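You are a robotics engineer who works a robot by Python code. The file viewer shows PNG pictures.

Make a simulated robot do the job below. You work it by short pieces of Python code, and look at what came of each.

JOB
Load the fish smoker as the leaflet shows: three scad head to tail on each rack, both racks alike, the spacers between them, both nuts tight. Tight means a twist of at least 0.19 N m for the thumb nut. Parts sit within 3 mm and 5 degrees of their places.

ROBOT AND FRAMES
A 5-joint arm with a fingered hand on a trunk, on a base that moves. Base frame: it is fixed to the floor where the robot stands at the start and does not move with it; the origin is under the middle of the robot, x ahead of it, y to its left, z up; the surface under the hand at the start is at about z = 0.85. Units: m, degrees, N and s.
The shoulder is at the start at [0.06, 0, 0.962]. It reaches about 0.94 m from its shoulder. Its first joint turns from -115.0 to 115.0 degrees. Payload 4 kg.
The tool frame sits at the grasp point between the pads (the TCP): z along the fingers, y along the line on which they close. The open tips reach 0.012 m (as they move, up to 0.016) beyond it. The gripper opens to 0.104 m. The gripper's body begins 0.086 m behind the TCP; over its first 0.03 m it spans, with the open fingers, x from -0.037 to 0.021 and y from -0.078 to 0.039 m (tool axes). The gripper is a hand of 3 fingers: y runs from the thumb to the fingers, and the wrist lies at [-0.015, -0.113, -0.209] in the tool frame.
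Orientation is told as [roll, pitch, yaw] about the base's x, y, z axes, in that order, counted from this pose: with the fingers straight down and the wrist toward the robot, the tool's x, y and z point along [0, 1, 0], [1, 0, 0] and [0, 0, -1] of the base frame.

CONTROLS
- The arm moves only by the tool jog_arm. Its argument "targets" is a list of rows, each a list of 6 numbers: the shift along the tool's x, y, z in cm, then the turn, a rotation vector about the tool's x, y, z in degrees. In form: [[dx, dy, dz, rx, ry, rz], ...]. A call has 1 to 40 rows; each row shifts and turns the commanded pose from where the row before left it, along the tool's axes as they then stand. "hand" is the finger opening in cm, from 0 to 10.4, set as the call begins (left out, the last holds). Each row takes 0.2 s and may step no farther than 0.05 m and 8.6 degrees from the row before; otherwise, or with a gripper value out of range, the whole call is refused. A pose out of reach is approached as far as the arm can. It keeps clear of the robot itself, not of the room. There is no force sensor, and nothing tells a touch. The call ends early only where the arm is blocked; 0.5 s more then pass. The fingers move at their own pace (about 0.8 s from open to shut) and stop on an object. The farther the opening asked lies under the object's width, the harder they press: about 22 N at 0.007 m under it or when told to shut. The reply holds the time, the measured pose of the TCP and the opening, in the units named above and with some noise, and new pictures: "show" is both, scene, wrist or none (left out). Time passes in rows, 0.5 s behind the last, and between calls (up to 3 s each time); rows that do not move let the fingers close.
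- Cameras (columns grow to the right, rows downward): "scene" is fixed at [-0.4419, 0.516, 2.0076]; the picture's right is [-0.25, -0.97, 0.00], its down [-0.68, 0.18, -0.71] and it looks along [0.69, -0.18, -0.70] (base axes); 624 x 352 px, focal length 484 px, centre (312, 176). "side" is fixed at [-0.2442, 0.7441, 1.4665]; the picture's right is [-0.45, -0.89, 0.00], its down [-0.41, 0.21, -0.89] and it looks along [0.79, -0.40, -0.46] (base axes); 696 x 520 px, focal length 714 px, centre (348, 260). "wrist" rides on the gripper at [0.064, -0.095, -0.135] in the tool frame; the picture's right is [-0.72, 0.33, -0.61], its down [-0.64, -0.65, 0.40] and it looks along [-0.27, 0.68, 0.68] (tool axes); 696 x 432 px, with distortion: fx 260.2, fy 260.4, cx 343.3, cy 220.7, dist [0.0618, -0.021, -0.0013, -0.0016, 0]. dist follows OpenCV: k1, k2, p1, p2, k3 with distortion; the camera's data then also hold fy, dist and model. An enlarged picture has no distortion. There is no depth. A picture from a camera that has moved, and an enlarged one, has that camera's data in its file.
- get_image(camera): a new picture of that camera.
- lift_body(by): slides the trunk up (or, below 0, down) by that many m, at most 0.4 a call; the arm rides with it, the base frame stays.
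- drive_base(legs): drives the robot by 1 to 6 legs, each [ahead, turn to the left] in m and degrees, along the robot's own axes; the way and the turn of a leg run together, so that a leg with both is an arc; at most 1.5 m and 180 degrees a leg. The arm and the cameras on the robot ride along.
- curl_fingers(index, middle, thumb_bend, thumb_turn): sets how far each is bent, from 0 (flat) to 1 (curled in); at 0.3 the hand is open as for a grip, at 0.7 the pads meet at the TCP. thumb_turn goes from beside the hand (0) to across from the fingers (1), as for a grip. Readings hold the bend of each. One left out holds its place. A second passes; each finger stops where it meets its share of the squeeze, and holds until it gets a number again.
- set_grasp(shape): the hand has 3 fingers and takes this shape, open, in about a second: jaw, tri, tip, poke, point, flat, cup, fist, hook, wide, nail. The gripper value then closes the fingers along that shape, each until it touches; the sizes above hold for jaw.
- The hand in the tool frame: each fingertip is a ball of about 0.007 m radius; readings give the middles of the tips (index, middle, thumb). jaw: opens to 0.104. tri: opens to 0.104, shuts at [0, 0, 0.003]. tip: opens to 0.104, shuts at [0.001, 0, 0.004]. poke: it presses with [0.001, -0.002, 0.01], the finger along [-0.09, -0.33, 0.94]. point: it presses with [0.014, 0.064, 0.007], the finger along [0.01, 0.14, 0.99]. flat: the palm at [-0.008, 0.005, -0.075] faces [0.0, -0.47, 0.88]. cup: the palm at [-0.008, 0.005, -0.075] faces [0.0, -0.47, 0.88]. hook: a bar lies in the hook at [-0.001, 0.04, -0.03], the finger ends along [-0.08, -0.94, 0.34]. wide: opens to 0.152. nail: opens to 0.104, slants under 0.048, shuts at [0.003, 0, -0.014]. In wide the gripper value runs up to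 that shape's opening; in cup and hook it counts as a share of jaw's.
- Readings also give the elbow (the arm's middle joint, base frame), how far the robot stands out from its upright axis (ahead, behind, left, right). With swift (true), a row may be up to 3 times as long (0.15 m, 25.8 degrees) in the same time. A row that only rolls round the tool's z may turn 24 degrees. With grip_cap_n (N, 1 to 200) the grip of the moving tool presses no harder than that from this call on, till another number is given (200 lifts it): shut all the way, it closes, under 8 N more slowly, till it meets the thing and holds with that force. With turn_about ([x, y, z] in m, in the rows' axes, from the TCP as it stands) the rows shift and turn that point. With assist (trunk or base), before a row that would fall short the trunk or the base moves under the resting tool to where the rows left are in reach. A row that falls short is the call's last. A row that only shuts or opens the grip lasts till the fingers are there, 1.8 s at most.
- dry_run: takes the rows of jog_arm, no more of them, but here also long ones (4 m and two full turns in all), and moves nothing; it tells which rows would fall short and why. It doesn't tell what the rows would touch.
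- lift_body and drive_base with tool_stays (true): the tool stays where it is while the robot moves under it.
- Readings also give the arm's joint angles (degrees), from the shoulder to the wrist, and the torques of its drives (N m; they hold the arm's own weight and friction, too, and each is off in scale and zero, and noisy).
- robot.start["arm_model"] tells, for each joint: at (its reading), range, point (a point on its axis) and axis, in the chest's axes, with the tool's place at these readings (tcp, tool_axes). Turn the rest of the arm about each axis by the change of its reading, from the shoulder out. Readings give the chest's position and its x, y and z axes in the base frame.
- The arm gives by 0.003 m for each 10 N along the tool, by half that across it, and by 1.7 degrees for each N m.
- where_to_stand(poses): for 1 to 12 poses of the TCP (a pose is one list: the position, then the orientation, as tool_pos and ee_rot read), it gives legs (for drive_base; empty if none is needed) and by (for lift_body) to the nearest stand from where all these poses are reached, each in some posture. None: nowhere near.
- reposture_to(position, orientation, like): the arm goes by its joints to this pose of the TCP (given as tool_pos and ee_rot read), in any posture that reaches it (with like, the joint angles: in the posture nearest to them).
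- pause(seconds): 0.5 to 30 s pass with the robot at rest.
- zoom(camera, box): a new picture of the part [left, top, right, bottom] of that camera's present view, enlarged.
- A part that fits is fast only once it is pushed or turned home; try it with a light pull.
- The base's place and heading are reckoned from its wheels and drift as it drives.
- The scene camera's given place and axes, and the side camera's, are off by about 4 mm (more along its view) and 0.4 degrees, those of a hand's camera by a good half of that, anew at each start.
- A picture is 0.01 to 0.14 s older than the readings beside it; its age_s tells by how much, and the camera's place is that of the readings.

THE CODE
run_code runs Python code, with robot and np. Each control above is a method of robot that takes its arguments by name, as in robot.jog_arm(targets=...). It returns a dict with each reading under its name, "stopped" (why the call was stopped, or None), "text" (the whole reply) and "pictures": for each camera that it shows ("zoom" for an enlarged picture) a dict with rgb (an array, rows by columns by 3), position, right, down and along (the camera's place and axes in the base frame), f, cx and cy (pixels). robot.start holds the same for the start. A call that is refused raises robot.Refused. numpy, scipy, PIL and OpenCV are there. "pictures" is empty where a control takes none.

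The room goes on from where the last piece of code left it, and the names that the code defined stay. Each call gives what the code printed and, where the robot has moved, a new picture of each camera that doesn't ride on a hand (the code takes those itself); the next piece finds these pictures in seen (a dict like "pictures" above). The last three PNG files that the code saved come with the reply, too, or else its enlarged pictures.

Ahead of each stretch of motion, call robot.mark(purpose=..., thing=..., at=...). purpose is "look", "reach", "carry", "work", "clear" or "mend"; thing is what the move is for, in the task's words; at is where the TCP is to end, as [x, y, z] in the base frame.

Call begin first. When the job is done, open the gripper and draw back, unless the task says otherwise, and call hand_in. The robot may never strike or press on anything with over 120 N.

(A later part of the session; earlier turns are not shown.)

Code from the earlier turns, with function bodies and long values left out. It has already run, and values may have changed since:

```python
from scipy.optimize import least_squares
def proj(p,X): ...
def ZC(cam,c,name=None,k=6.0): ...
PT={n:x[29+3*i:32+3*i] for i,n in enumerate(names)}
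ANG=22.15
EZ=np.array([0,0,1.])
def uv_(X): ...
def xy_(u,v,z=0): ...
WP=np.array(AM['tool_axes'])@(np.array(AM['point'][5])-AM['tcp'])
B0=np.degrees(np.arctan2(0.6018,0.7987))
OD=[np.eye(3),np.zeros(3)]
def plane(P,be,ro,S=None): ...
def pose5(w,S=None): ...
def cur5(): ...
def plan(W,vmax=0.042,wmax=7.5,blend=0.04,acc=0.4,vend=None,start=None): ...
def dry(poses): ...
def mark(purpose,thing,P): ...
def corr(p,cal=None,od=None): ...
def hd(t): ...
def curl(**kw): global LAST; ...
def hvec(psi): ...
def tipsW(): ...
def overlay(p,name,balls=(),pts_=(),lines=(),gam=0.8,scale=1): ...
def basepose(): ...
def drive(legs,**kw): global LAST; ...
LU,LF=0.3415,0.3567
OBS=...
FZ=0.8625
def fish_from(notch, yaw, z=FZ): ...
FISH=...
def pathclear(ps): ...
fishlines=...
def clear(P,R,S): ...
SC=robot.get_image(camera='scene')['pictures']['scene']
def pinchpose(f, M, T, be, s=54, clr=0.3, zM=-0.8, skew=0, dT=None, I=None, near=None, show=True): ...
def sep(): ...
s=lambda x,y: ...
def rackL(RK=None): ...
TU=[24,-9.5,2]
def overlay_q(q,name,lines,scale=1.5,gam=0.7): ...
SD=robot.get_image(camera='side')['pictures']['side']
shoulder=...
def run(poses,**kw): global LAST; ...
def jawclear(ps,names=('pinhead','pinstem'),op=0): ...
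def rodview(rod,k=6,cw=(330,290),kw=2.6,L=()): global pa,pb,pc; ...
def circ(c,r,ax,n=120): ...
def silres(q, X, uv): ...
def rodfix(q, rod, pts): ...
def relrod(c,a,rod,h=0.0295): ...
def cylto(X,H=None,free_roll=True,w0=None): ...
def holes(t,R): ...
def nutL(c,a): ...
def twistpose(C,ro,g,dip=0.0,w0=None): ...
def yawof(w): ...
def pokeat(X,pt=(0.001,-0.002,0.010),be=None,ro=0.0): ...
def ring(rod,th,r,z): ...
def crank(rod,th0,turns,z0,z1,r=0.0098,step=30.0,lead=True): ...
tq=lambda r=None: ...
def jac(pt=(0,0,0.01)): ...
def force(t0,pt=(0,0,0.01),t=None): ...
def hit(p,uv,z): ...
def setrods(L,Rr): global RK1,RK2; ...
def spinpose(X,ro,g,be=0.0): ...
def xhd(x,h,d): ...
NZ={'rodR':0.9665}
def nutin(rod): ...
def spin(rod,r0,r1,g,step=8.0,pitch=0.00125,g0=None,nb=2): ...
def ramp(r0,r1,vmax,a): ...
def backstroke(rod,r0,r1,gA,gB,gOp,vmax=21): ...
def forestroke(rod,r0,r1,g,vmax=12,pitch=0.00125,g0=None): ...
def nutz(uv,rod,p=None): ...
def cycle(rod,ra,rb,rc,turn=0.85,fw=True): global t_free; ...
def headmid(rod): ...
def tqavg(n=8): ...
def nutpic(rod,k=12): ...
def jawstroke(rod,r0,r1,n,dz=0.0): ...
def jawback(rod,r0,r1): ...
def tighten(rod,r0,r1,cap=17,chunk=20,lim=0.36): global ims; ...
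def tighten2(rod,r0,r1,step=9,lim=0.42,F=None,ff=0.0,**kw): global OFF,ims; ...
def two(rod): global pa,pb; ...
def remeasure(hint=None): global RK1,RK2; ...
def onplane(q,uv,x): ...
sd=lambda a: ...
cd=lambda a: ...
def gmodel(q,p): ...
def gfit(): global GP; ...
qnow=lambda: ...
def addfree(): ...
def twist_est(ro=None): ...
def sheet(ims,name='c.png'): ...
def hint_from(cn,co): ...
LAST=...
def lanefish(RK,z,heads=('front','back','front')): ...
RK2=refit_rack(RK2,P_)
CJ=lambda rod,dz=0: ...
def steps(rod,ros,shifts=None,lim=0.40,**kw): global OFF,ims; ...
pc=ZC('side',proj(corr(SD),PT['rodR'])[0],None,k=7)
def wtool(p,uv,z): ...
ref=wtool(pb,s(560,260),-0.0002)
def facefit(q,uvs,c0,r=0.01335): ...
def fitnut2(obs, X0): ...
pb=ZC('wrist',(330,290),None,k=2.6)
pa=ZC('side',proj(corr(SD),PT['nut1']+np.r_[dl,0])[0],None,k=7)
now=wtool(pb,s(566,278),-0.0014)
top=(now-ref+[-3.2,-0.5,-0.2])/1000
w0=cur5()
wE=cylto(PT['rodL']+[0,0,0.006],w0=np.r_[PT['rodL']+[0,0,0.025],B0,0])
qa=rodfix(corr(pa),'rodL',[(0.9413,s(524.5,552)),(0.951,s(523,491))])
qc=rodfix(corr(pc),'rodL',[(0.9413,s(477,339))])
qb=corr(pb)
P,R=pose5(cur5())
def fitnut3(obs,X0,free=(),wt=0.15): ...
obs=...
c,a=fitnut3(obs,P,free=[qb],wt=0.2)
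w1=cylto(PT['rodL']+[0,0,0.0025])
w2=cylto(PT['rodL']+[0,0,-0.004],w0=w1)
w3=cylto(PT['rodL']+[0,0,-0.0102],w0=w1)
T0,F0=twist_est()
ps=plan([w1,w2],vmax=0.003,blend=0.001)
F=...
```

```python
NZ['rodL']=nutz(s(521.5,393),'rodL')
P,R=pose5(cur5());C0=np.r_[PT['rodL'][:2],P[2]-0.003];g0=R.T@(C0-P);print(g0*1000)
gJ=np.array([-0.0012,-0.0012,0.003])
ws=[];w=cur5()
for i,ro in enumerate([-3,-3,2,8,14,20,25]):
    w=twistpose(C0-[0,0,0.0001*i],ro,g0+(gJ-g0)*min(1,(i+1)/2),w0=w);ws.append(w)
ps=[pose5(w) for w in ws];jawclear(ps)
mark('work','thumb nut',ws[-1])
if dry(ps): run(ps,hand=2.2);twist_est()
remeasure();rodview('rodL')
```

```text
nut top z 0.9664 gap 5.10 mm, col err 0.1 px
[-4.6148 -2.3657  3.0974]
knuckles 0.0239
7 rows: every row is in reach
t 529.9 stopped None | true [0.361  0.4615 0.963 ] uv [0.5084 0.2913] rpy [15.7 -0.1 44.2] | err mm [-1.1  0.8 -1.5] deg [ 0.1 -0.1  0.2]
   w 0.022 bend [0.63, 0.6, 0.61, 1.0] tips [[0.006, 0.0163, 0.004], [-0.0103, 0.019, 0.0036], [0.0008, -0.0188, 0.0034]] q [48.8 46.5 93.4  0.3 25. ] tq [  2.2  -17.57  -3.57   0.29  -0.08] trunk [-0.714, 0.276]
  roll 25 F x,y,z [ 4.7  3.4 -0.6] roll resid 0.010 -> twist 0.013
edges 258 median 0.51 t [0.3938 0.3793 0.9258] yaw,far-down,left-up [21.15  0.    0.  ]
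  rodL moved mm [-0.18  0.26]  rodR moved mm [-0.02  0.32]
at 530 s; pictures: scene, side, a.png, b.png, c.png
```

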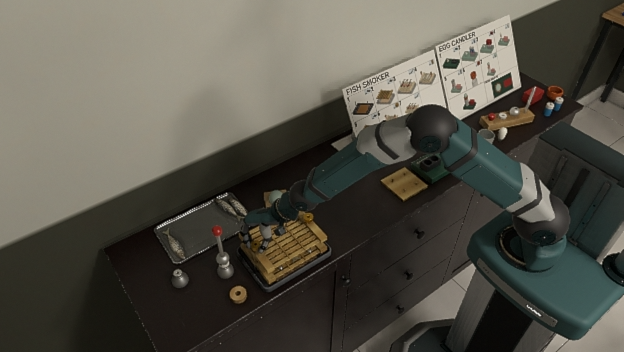

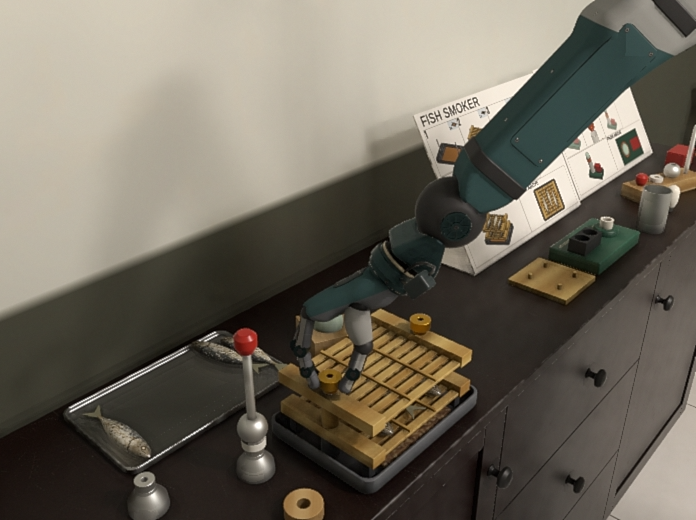

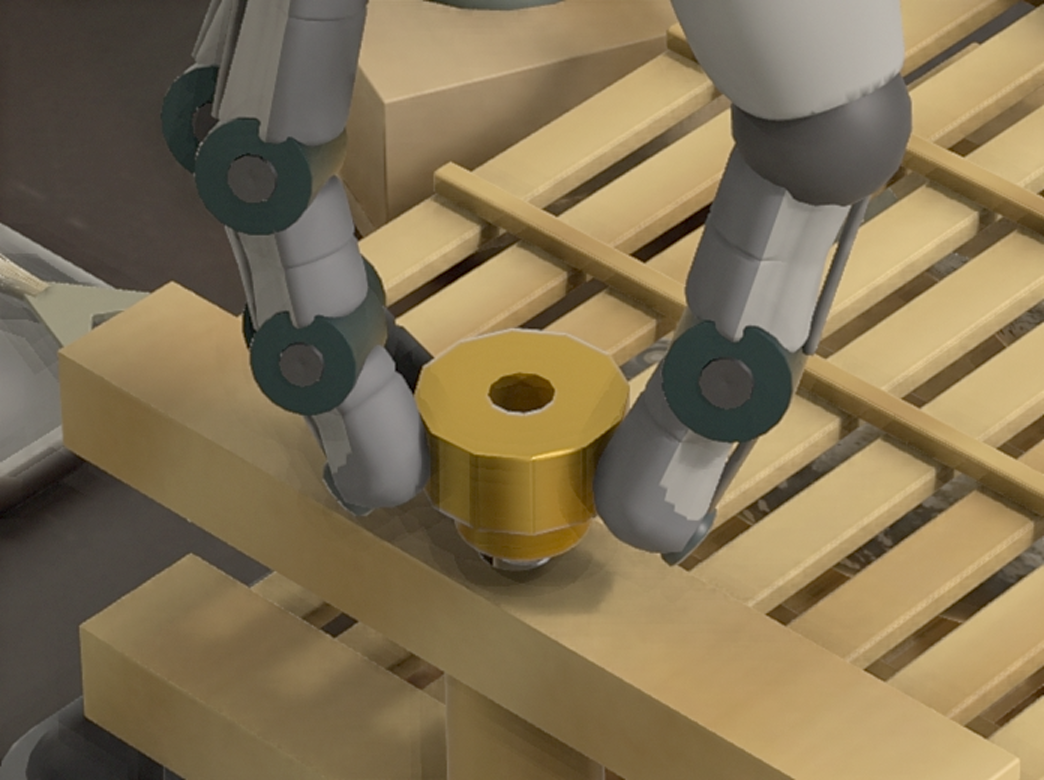

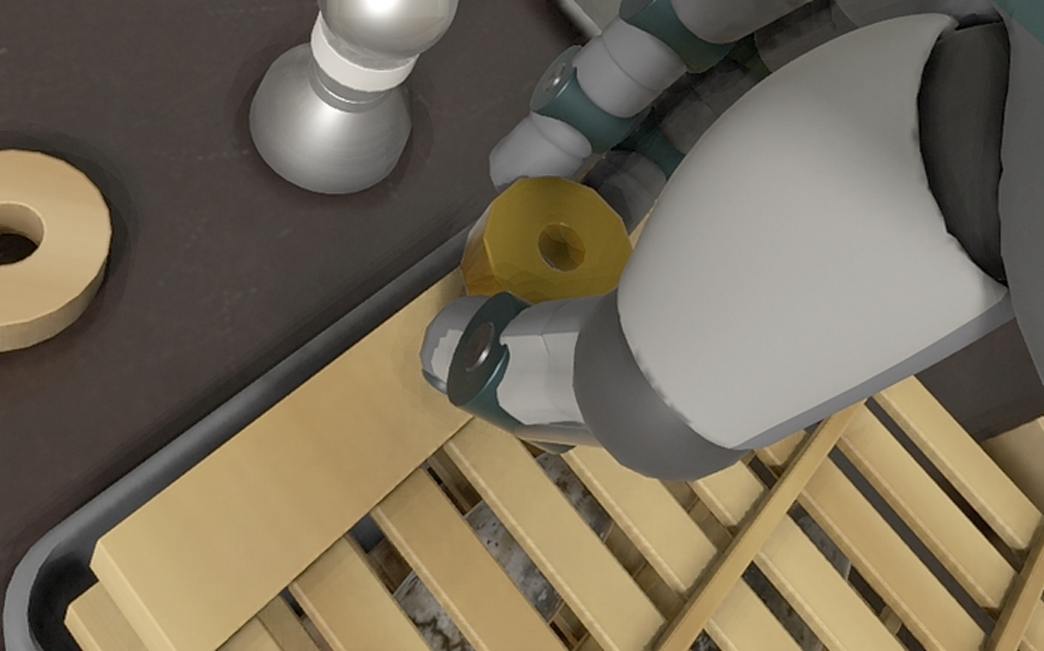

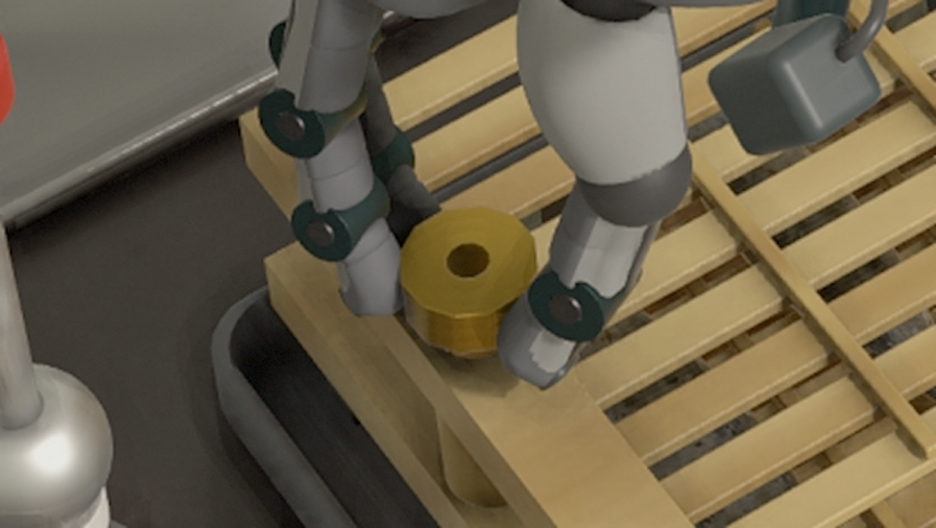

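```python
P,R=pose5(cur5())
prof=np.array([(0.040,-0.030),(0.046,-0.045),(0.047,-0.070),(0.044,-0.086),(0.034,-0.100),(0.010,-0.120),(-0.030,-0.150)])
def hullpts(dense=4):
    t=np.linspace(0,len(prof)-1,(len(prof)-1)*dense+1);yz=np.c_[np.interp(t,range(len(prof)),prof[:,0]),np.interp(t,range(len(prof)),prof[:,1])]
    return np.array([[x,y-e,z] for y,z in yz for x,e in ((-0.030,0.008),(-0.020,0),(-0.005,0),(0.012,0),(0.022,0.008))])
HP=hullpts()
L=[[P+R@np.array([x,y,z]) for y,z in prof] for x in (-0.020,0.012)]
pz=ZC('side',proj(corr(SD),P+[0,0,0.05])[0]-[15,0],None,k=3.2)
overlay(pz,'a.png',scale=1.5,gam=0.55,lines=L+[circ(OBS['pinhead'][0],0.018,EZ,30),[OBS['pinstem'][0],OBS['pinstem'][1]]])
pz2=ZC('scene',proj(corr(SC),P+[0,0,0.05])[0]-[10,0],None,k=4.5)
overlay(pz2,'b.png',scale=1.5,gam=0.55,lines=L+[circ(OBS['pinhead'][0],0.018,EZ,30),[OBS['pinstem'][0],OBS['pinstem'][1]]])
```

```text
at 530 s; pictures: a.png, b.png
```

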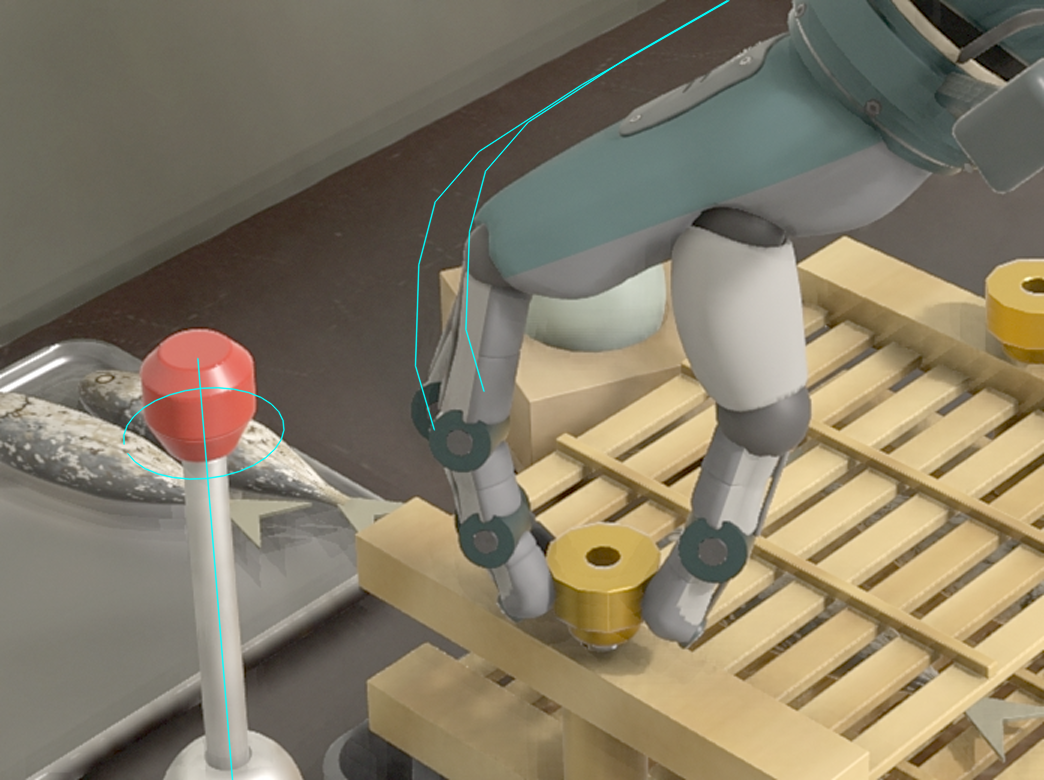

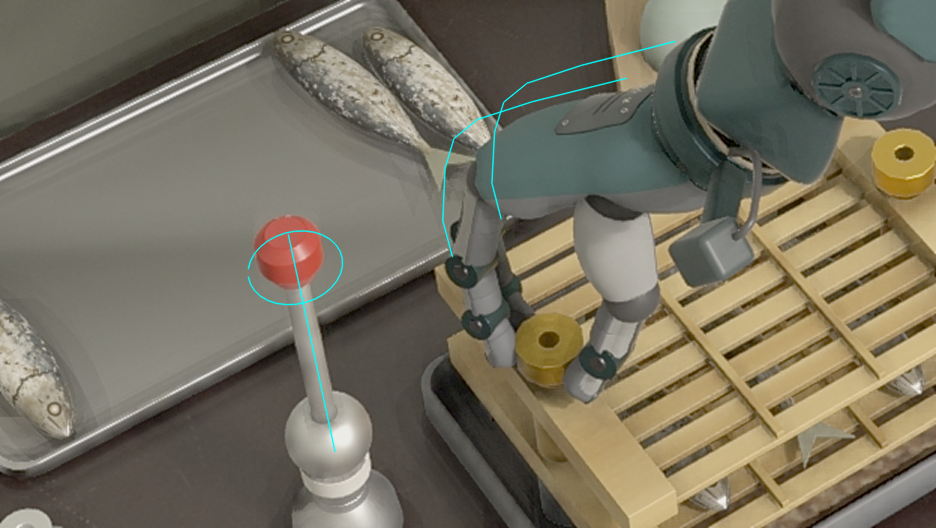

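```python
prof=np.array([(0.043,-0.028),(0.042,-0.045),(0.040,-0.075),(0.036,-0.088),(0.017,-0.106),(-0.020,-0.132)]);HP=hullpts()
PIN=OBS['pinstem'][0][:2]
def pinclear(P,R):
    X=P+HP@R.T;r=np.linalg.norm(X[:,:2]-PIN,axis=1);z=X[:,2]
    dh=np.hypot(np.maximum(r-0.013,0),np.maximum(np.maximum(1.012-z,z-1.042),0));ds=np.hypot(np.maximum(r-0.0055,0),np.maximum(z-1.03,0))
    return min(dh.min(),ds.min())
def wD(P,R): return np.linalg.norm(P+R@WP-shoulder())
print(LU+LF)
gO=xhd(14,-3.8,-4.2);gC=xhd(8.5,-3.8,-4.2);DB=np.array([0.001,0.0005,0])
for ro in range(-120,101,10):
    o=[]
    for be in (0,4,8,12,16):
        r=[pose5(spinpose(np.r_[PT['rodL'][:2],z],ro,g,be)) for z in (0.9555,0.9605) for g in (gO,gC)]
        o.append('%4.0f/%3.0f'%(1000*min(pinclear(*p) for p in r),1000*max(wD(*p) for p in r)))
    print(ro,*o)
```

```text
0.6982
-120   87/662   87/646   87/630   87/614   87/598
-110   76/670   76/654   76/638   76/622   76/606
-100   64/678   64/662   64/646   64/630   65/614
-90   52/686   52/670   52/653   53/637   53/621
-80   41/692   41/676   41/660   41/644   42/627
-70   30/698   30/682   30/665   31/649   32/633
-60   15/702   19/686   20/670   21/653   23/637
-50    0/705    3/689    5/673    8/656   11/640
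-40    0/707    0/690    0/674    1/657    6/641
-30    0/706    0/690    0/674    0/657    4/641
-20    0/704    0/688    0/672    4/655    8/639
-10    0/701    0/685    1/668    5/652    9/636
0    2/697    4/680    8/664   12/648   15/631
10   14/692   15/675   17/659   20/643   23/627
20   28/686   29/669   30/653   32/637   34/621
30   41/679   43/663   44/646   45/630   46/614
40   54/671   57/655   57/639   58/623   58/607
50   66/663   67/647   67/631   67/615   68/600
60   76/655   76/639   76/623   76/608   76/592
70   85/648   84/632   84/616   85/600   85/585
80   93/640   93/624   93/608   93/593   93/578
90  100/633  100/617  100/601  100/586  100/571
100  108/627  107/611  107/595  107/580  107/565
at 530 s; pictures: none, as the robot has not moved
```

```python
print(FISH,OD,basepose(),shoulder())
```

```text
{3: {'c': array([0.5464, 0.6075, 0.8625]), 'ax': 15.349999999999998}, 4: {'c': array([0.5596, 0.535 , 0.8625]), 'ax': 45.65}, 5: {'c': array([0.5961, 0.5127, 0.8625]), 'ax': 30.15}, 6: {'c': array([0.5852, 0.48  , 0.8625]), 'ax': 20.45}, 2: {'c': array([0.5315, 0.6496, 0.8625]), 'ax': 20.65}} [array([[ 0.9983, -0.0588,  0.    ],
       [ 0.0588,  0.9983,  0.    ],
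       [ 0.    ,  0.    ,  1.    ]]), array([-0.0018,  0.0049,  0.    ])] [  0.1205  -0.1978 112.8038] [ 0.0971 -0.1425  1.2005]
at 530 s; pictures: none, as the robot has not moved
```

```python
def gam(im,g=0.65): return (255*(im/255.)**g).astype(np.uint8)
f1=dict(c=xy_(0.6587+0.0654,0.4457,FZ),ax=ANG+180);f5=fish_from((-45,-43),8);f6=fish_from((-68,-59.4),-1.7)
for nm,c_,fs in (('a',f1['c'],[f1]),('b',(f5['c']+f6['c'])/2,[f5,f6])):
    p1=ZC('side',proj(corr(SD),c_)[0],None,k=5.5);overlay(p1,nm+'.png',scale=1.5,gam=0.6,lines=sum([fishlines(f) for f in fs],[]))
    if nm=='a': pF1=p1
    else: pF5=p1
p2=ZC('scene',proj(corr(SC),xy_(0.735,0.34,FZ))[0],None,k=5);overlay(p2,'c.png',scale=1.6,gam=0.6,lines=sum([fishlines(f) for f in (f1,f5,f6)],[]))
```

```text
at 530 s; pictures: a.png, b.png, c.png
```

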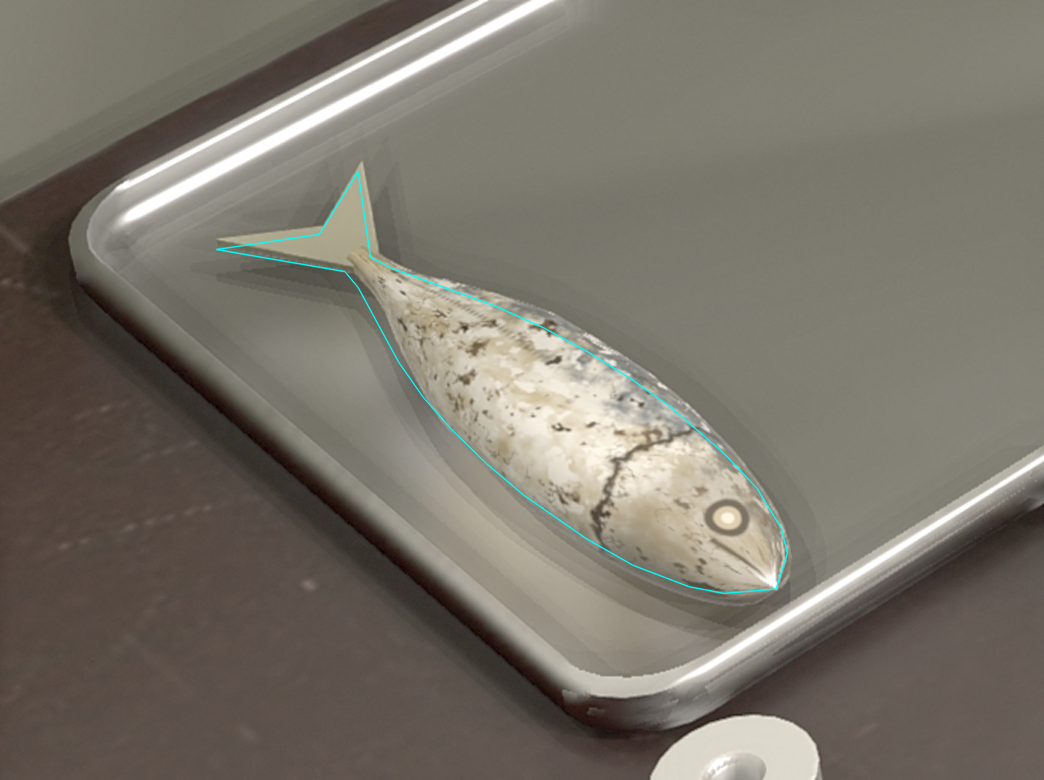

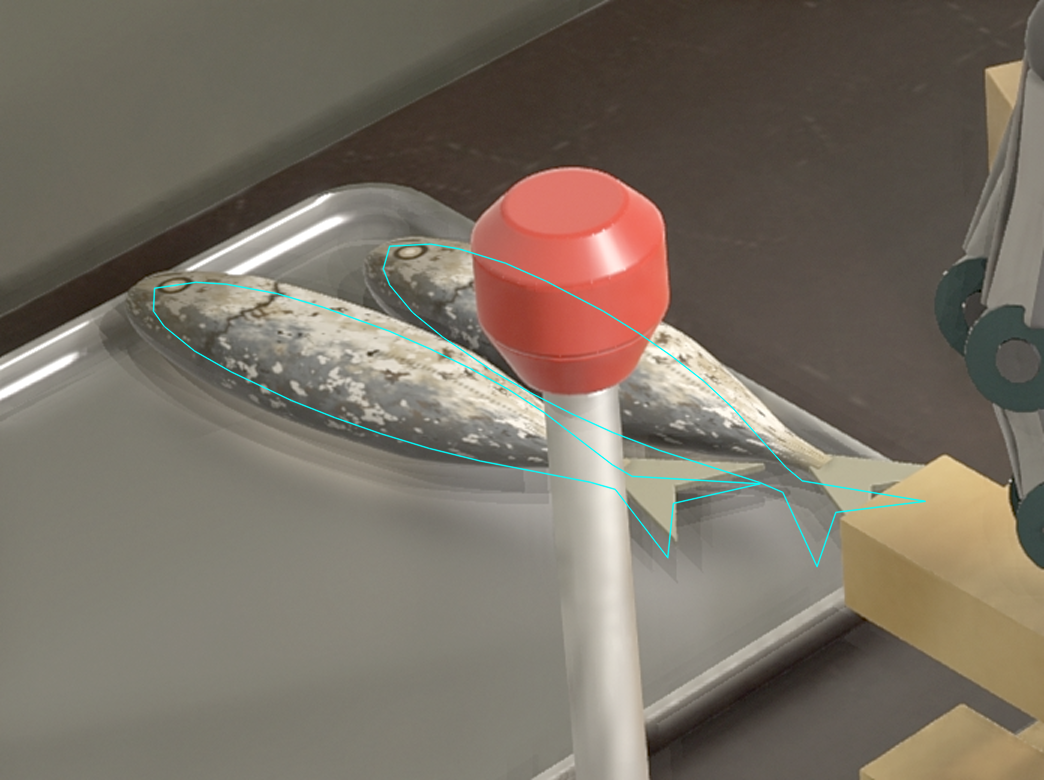

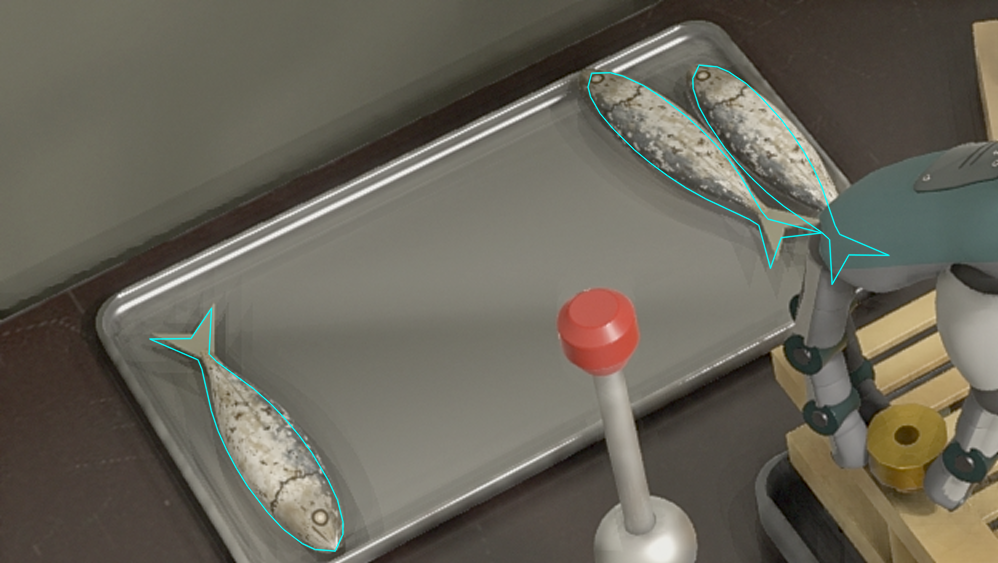

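```python
_sh=shoulder
def with_stand(v,u=0.036,z=1.20):
    global shoulder
    S=np.r_[xy_(u,v,0)[:2],z];shoulder=lambda:S
def real_stand():
    global shoulder
    shoulder=_sh
Mo=[-9.7,1.1,-1.9]
f1b=dict(c=f1['c'],ax=f1['ax']-180)
try:
    for v in (0.15,0.25,0.32,0.39,0.46):
        with_stand(v);print('stand v',v)
        for be in (20,28):
            w=pinchpose(f1b,Mo,TU,be,s=130-50,clr=-0.5,zM=1.0);print('    ',clear(*pose5(w),shoulder()),'plane-U %.1f'%(plane(w[:3],w[3],w[4])-ANG))
        X=np.r_[PT['rodL'][:2],0.957];o=[]
        for ro in range(-170,171,5):
            p=pose5(spinpose(X,ro,gO));o.append((ro,pinclear(*p),plane(p[0],0,ro)-ANG,wD(*p)))
        o=np.array(o);bad=o[o[:,1]<0.010,0];print('  pin sector',bad.min(),bad.max(),'plane',o[:,2].min().round(1),o[:,2].max().round(1),'D',o[:,3].min().round(3),o[:,3].max().round(3))
finally: real_stand()
```

```text
stand v 0.15
w [ 0.4936  0.6722  0.8644 20.     41.0702] M [-15. -19.   1.] T [-15.   15.7   8.9] skew -0.0
     (0.043, 'fore', 'pinhead', 'D', 0.676, 'q6', 47) plane-U 20.3
w [ 0.4938  0.6722  0.8652 28.     43.0548] M [-15. -19.   1.] T [-15.   15.1  11. ] skew 0.0
     (0.026, 'fore', 'pinhead', 'D', 0.647, 'q6', 30) plane-U 20.2
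  pin sector -80.0 -25.0 plane 10.8 22.2 D 0.444 0.541
stand v 0.25
w [ 0.4936  0.6722  0.8639 20.     33.2859] M [-15. -19.   1.] T [-15.   16.    7.3] skew 0.0
     (0.05, 'fore', 'pinhead', 'D', 0.648, 'q6', 39) plane-U 12.8
w [ 0.4938  0.6722  0.8646 28.     34.9146] M [-15. -19.   1.] T [-15.   15.7   8.8] skew -0.0
     (0.027, 'wrist', 'pinhead', 'D', 0.618, 'q6', 24) plane-U 12.8
  pin sector -90.0 -35.0 plane -1.1 10.7 D 0.425 0.523
stand v 0.32
w [ 0.4936  0.6723  0.8636 20.     27.4733] M [-15. -19.   1.] T [-15.   16.2   6.1] skew 0.0
     (0.054, 'fore', 'pinhead', 'D', 0.636, 'q6', 36) plane-U 7.3
w [ 0.4938  0.6723  0.8641 28.     28.7841] M [-15. -19.   1.] T [-15.   16.    7.1] skew 0.0
     (0.029, 'wrist', 'pinhead', 'D', 0.606, 'q6', 22) plane-U 7.3
  pin sector -100.0 -45.0 plane -9.6 2.2 D 0.424 0.522
stand v 0.39
w [ 0.4936  0.6723  0.8633 20.     21.4773] M [-15. -19.   1.] T [-15.   16.3   4.8] skew 0.0
     (0.058, 'fore', 'pinhead', 'D', 0.63, 'q6', 35) plane-U 1.7
w [ 0.4938  0.6723  0.8636 28.     22.431 ] M [-15. -19.   1.] T [-15.   16.3   5.2] skew 0.0
     (0.033, 'wrist', 'pinhead', 'D', 0.6, 'q6', 21) plane-U 1.6
  pin sector -105.0 -50.0 plane -17.8 -6.2 D 0.434 0.531
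stand v 0.46
w [ 0.4937  0.6722  0.8629 20.     15.4241] M [-15. -19.   1.] T [-15.   16.4   3.6] skew -0.0
     (0.063, 'fore', 'pinhead', 'D', 0.631, 'q6', 36) plane-U -4.0
w [ 0.4938  0.6723  0.8631 28.     16.0036] M [-15. -19.   1.] T [-15.   16.5   3.4] skew -0.0
     (0.039, 'wrist', 'pinhead', 'D', 0.602, 'q6', 21) plane-U -4.1
  pin sector -115.0 -60.0 plane -25.4 -14.3 D 0.453 0.551
at 530 s; pictures: none, as the robot has not moved
```

```python
def pathpin(ps): print('pin clearance mm',round(1000*min(pinclear(*p) for p in ps),1),'max D',round(max(wD(*p) for p in ps),3))
w0=cur5();wE=spinpose(np.r_[PT['rodL'][:2]-0.010*hvec(66)[:2],1.056],42,gO)
w1=w0+[0,0,0.016,0,1];w2=np.r_[(w0[:2]+wE[:2])/2,1.025,22,36]
ps=[pose5(w0)]+plan([w1,w2,wE],blend=0.02);print(len(ps));pathpin(ps);pathclear(ps)
mark('clear','thumb nut',wE)
if dry(ps):
    run(ps,hand=3.8,grip_cap_n=200);addfree()
    curl(index=1.0,middle=0.745,thumb_bend=0.68,thumb_turn=0.69)
    b=basepose();print(uv_(b[:2]),b[2]-ANG,uv_(shoulder()))
    Pb,Rb=pose5(cur5())
    mark('reach','thumb nut',wE)
    drive([[0.555,0]],tool_stays=True)
    print(LAST['text']);print(uv_(shoulder()),cur5(),yawof(cur5()),(pose5(cur5())[0]-Pb)*1000)
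```

```text
10
pin clearance mm 43.5 max D 0.661
clearance (0.055, 'thumb', 'rodL', 'D', 0.529, 'q6', 6) max D 0.661 q6 6 79
10 rows: every row is in reach
t 532.6 stopped None | true [0.3652 0.4382 1.0495] uv [0.5034 0.2682] rpy [-0.  37.1 20.1] | err mm [-0.4 -0.7 -2.3] deg [-0.   0.1 -0. ]
   w 0.0377 bend [0.55, 0.55, 0.56, 1.0] tips [[0.0062, 0.0262, 0.0045], [-0.0109, 0.0269, 0.0053], [-0.0006, -0.0271, 0.0029]] q [50.6 57.1 50.  72.9 42. ] tq [  0.61 -20.36  -6.96   0.14   0.  ] trunk [-0.714, 0.276]
bend [0.79, 0.74, 0.68, 0.86] w 0.0099 stopped None tips [[0.0033, -0.012, -0.0116], [-0.0092, -0.0004, -0.0031], [0.0248, -0.0134, 0.0018]]
   x,h,d [[3.3, -2.6, -16.5], [-9.2, 1.5, -2.7], [24.8, -11.8, -6.6]]
[ 0.0377 -0.2291] 90.6538273925432 [ 0.0368 -0.1691  1.2011]
stopped None
base uv [0.029  0.3329] 90.13983398131978
t 545.4 stopped None | true [0.3615 0.4405 1.0477] uv [0.5009 0.2717] rpy [-0.1 36.9 19.9] | err mm [-1.  -0.1 -1.9] deg [-0.1  0.   0.1]
   w 0.0496 bend [1.0, 0.74, 0.36, 0.74] tips [[0.0049, -0.0053, -0.0565], [-0.0092, -0.0004, -0.0031], [0.0378, -0.0128, -0.0033]] q [105.3  33.2  93.   53.6 -12.8] tq [  0.22 -15.6   -5.99   0.09   0.03] trunk [-0.714, 0.276]
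time_s: 545.4
tool_pos: [0.3883, 0.4135, 1.0477]
ee_rot: [-0.1, 36.9, 16.5]
width: 0.0496
shape: fingers
bend: [1.0, 0.74, 0.36, 0.74]
fingertips: [[0.0049, -0.0053, -0.0565], [-0.0092, -0.0004, -0.0031], [0.0378, -0.0128, -0.0033]]
joint angles: [105.3, 33.2, 0.0, 93.0, 0.0, 53.6, -12.8]
joint torques: [0.22, -15.6, -0.49, -5.99, 0.03, 0.09, 0.03]
elbow: [0.1223, 0.3926, 1.4673]
trunk travel left (down, up): [-0.714, 0.276]
robot x, y, heading: [-0.0793, 0.3197, 108.9]
stands out: [0.286, 0.286, 0.326, 0.559]
chest position: [-0.0772, 0.3193, 1.2019]
chest axes: [[-0.3245, 0.9459, -0.0001], [-0.9459, -0.3245, 0.0001], [0.0001, 0.0001, 1.0]]
[0.0288 0.3929 1.2019] [  0.3625   0.4406   1.0496   0.1207 -12.8937] 19.825324781868275 [-3.0522  1.7281 -2.219 ]
at 545 s; pictures: scene, side
```

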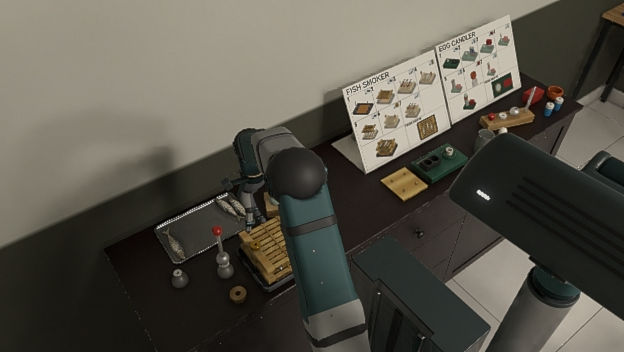

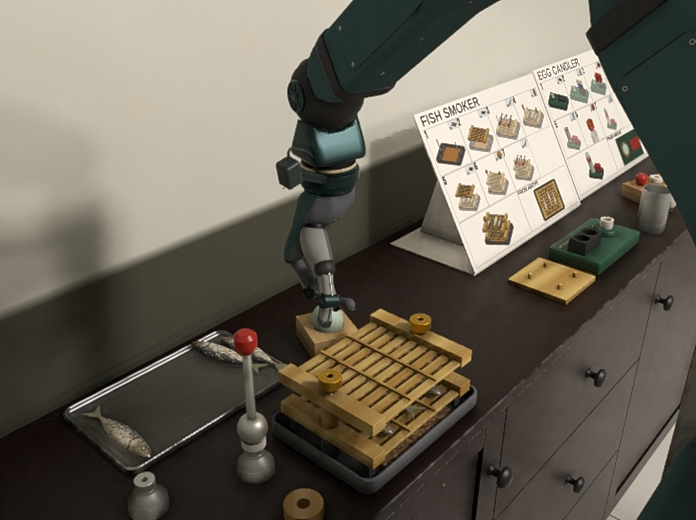

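```python
remeasure()
pb=ZC('wrist',(260,290),None,k=1.5);overlay(pb,'b.png',scale=1.5,gam=0.65,lines=rackL(RK2)+nutL(np.r_[PT['rodL'][:2],NZ['rodL']],EZ)+nutL(np.r_[PT['rodR'][:2],NZ['rodR']],EZ))
pa=ZC('side',proj(corr(SD),pose5(cur5())[0])[0]+[0,-10],None,k=6);overlay(pa,'a.png',scale=1.5,gam=0.65,balls=tipsW())
```

```text
edges 273 median 0.71 t [0.3938 0.3793 0.9258] yaw,far-down,left-up [21.1  0.   0. ]
  rodL moved mm [ 0.02 -0.03]  rodR moved mm [-0.09 -0.07]
at 545 s; pictures: b.png, a.png
```

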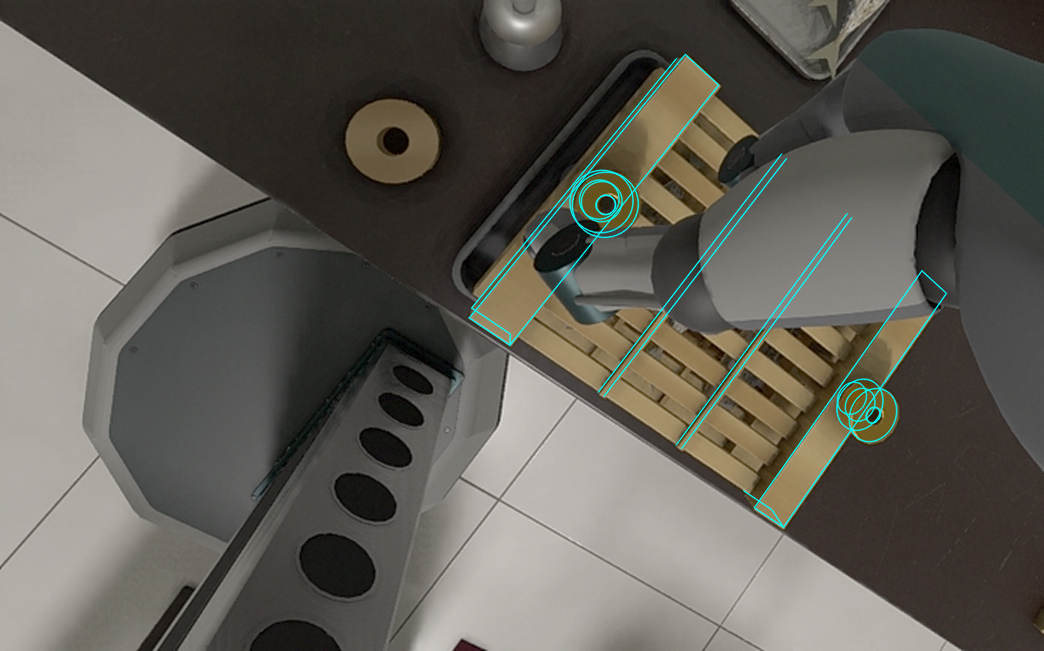

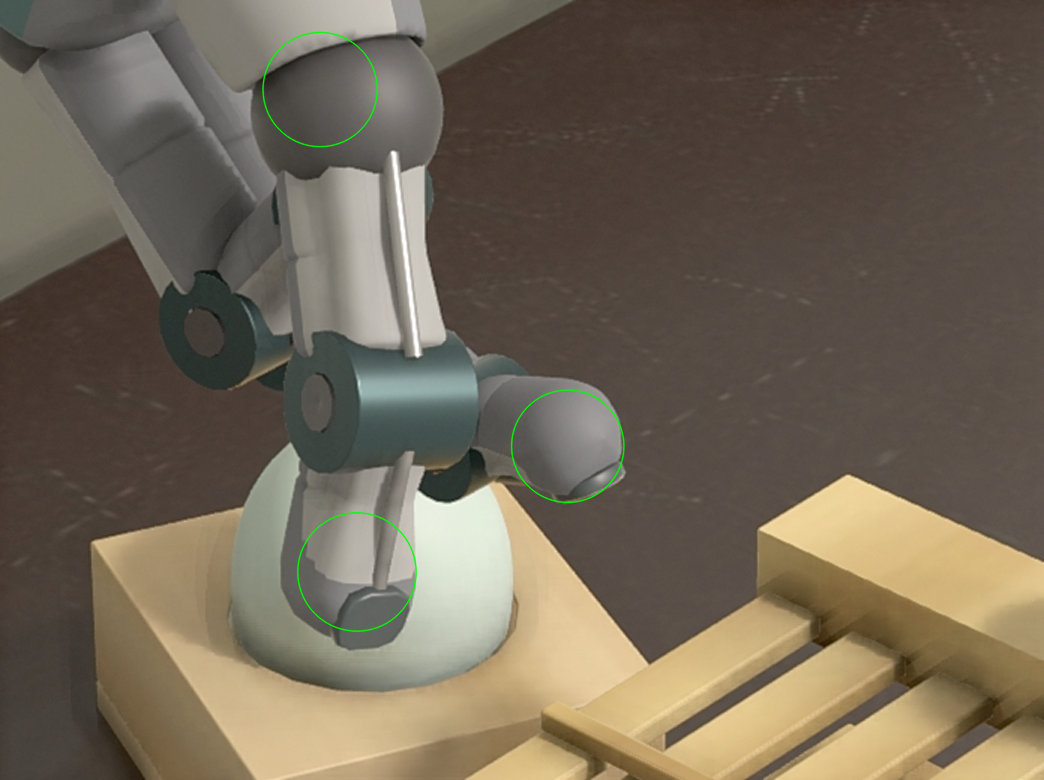

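```python
NZ['rodL']=0.9663;DB=np.array([0.0008,0.0003,0])
gO=xhd(14,-3.8,-4.3);gC=xhd(8.5,-3.8,-4.3)
X=headmid('rodL')
for ro in (-52,-48,-44,-40): print(ro,[round(1000*pinclear(*pose5(spinpose(X+[0,0,dz],ro,g))),1) for g in (gO,gC) for dz in (0,0.02,0.04)])
RS=-44
W=[spinpose(X+[0,0,0.03],RS+8,gO),spinpose(X+[0,0,0.010],RS,gO),spinpose(X,RS,gO),spinpose(X,RS,gC)]
ps=plan(W,vmax=0.02,blend=0.005,acc=0.12);print(len(ps));pathpin(ps)
ps2=forestroke('rodL',RS,169,gC);pathpin(ps2)
mark('reach','thumb nut',W[-1])
if dry(ps+ps2):
    run(ps);twist_est();print(hd(LAST['fingertips']).round(1).tolist())
    curl(thumb_bend=0.705,thumb_turn=0.86);sep();twist_est()
    mark('work','thumb nut',ps2[-1][0]);run(ps2,swift=True);print(hd(LAST['fingertips']).round(1).tolist());twist_est()
remeasure();two('rodL')
```

```text
-52 [np.float64(7.4), np.float64(6.9), np.float64(8.2), np.float64(2.6), np.float64(1.9), np.float64(3.6)]
-48 [np.float64(12.6), np.float64(12.3), np.float64(13.1), np.float64(7.0), np.float64(6.6), np.float64(7.6)]
-44 [np.float64(18.3), np.float64(18.1), np.float64(18.5), np.float64(12.3), np.float64(12.1), np.float64(12.6)]
-40 [np.float64(24.1), np.float64(24.1), np.float64(24.3), np.float64(18.0), np.float64(17.9), np.float64(18.2)]
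13
pin clearance mm 12.3 max D 0.54
pin clearance mm 19.2 max D 0.537
33 rows: every row is in reach
t 548.4 stopped None | true [0.3715 0.4575 0.9558] uv [0.5165 0.2837] rpy [-0.1 36.8 55.2] | err mm [ 0.2 -0.9 -0.2] deg [ 0.1 -0.2  0. ]
   w 0.0496 bend [1.0, 0.74, 0.36, 0.74] tips [[0.0049, -0.0053, -0.0565], [-0.0092, -0.0004, -0.0031], [0.0378, -0.0128, -0.0033]] q [101.1  43.7  92.3  43.9 -44. ] tq [ -0.24 -16.6   -4.68   0.49   0.14] trunk [-0.714, 0.276]
  roll -44 F x,y,z [-1.3  0.2  0.1] roll resid 0.009 -> twist 0.009
[[4.9, 29.8, -48.3], [-9.2, 1.5, -2.7], [37.8, -8.2, -10.3]]
bend [1.0, 0.73, 0.7, 0.91] w 0.0482 stopped None tips [[0.0049, -0.0053, -0.0565], [-0.0109, 0.0012, -0.0014], [0.0214, -0.0134, 0.0028]]
   x,h,d [[4.9, 29.8, -48.3], [-10.9, 1.8, -0.4], [21.4, -12.4, -5.8]]
   sep 35.7 tips [[4.9, -5.3, -56.5], [-10.9, 1.2, -1.4], [21.4, -13.4, 2.8]] tq [  0.7  -13.97  -4.56  -0.58  -0.02]
  roll -44 F x,y,z [ 1.7 -4.9  7.2] roll resid -0.021 -> twist -0.021
t 554.1 stopped None | true [0.3543 0.4667 0.9551] uv [0.5041 0.2987] rpy [   0.    37.1 -157.4] | err mm [-1.   0.2 -0.2] deg [ 0.  -0.1 -0.3]
   w 0.0496 bend [1.0, 0.74, 0.55, 0.92] tips [[0.0049, -0.0053, -0.0565], [-0.0103, -0.0011, -0.0031], [0.016, -0.0289, 0.0019]] q [100.4  33.4 112.7  33.9 169.4] tq [  0.63 -14.65  -3.82   0.03  -0.02] trunk [-0.714, 0.276]
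[[4.9, 29.8, -48.3], [-10.3, 1.0, -3.1], [16.0, -24.2, -15.9]]
  roll 169 F x,y,z [-0.7 -0.3  0.6] roll resid -0.128 -> twist -0.128
edges 210 median 0.44 t [0.3937 0.3796 0.9258] yaw,far-down,left-up [21.08  0.    0.  ]
  rodL moved mm [-0.13  0.3 ]  rodR moved mm [-0.19  0.27]
at 554 s; pictures: scene, side, a.png, b.png
```

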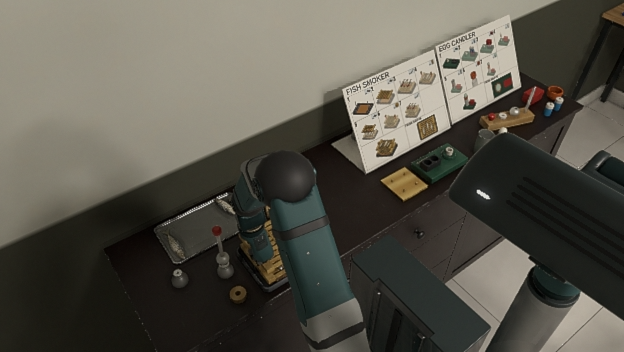

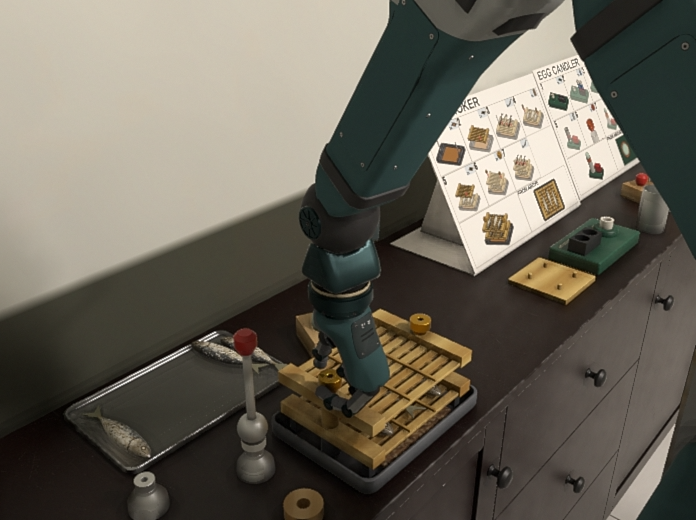

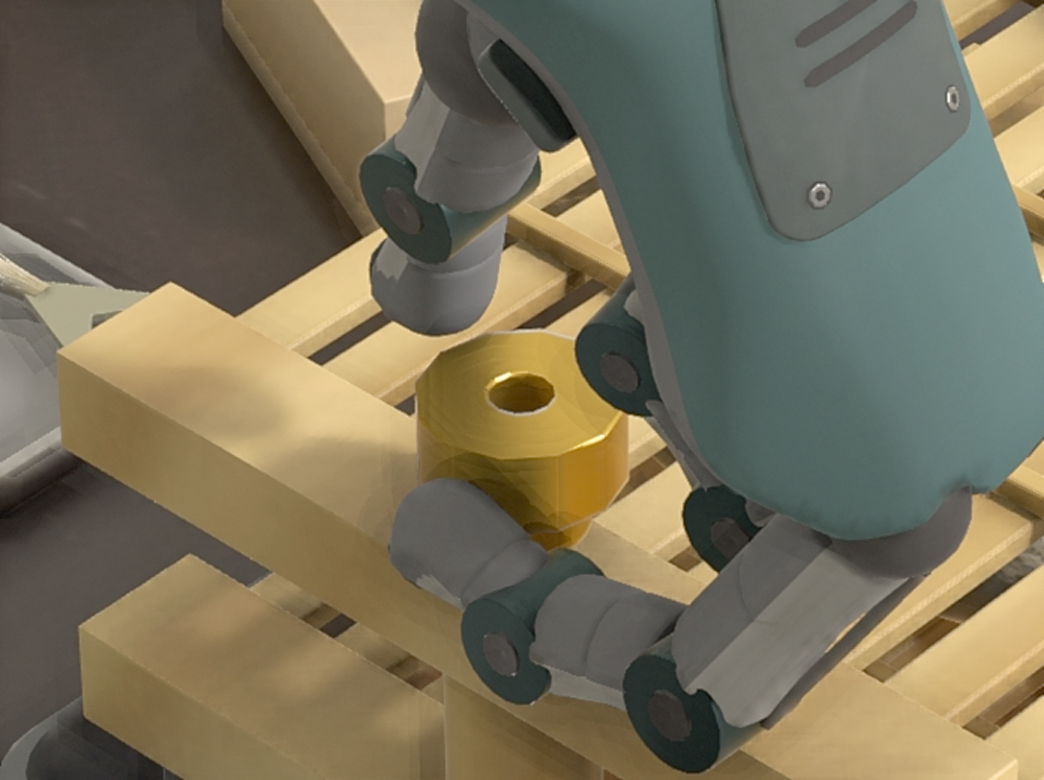

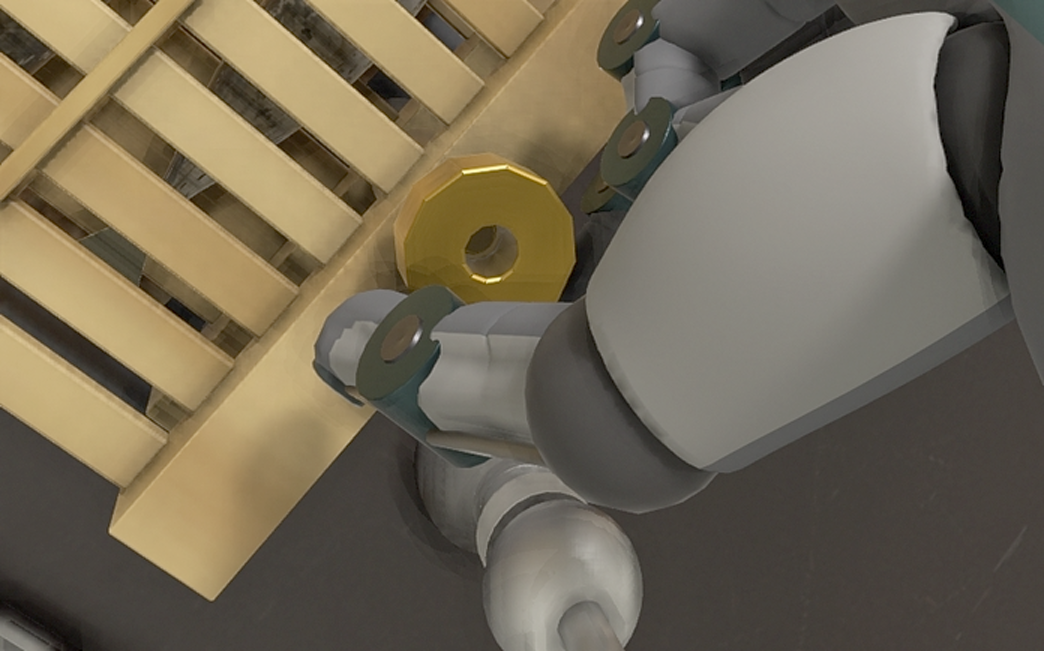

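```python
gO=xhd(13.5,-4.5,-4.8);g0=nutin('rodL');gC=xhd(8.0,-5.5,-4.8)
RS=-42
ps=backstroke('rodL',169,RS,g0,gC,gO);pathpin(ps)
mark('reach','thumb nut',ps[-1][0])
curl(thumb_bend=0.70,thumb_turn=0.715)
if LAST['fingertips'][2][0]>0.030 and dry(ps):
    run(ps,swift=True);twist_est();print(hd(LAST['fingertips']).round(1).tolist())
    curl(thumb_bend=0.712,thumb_turn=0.835);sep();twist_est()
two('rodL')
```

```text
nut in hand x,h,d [[ 8.2 -3.8 -5. ]]
pin clearance mm 13.8 max D 0.54
bend [1.0, 0.74, 0.85, 0.8] w 0.0453 stopped None tips [[0.0049, -0.0053, -0.0565], [-0.0103, -0.0011, -0.0031], [0.0287, 0.002, -0.0027]]
   x,h,d [[4.9, 29.8, -48.3], [-10.3, 1.0, -3.1], [28.7, 3.2, -1.0]]
at 555 s; pictures: scene, side, a.png, b.png
```

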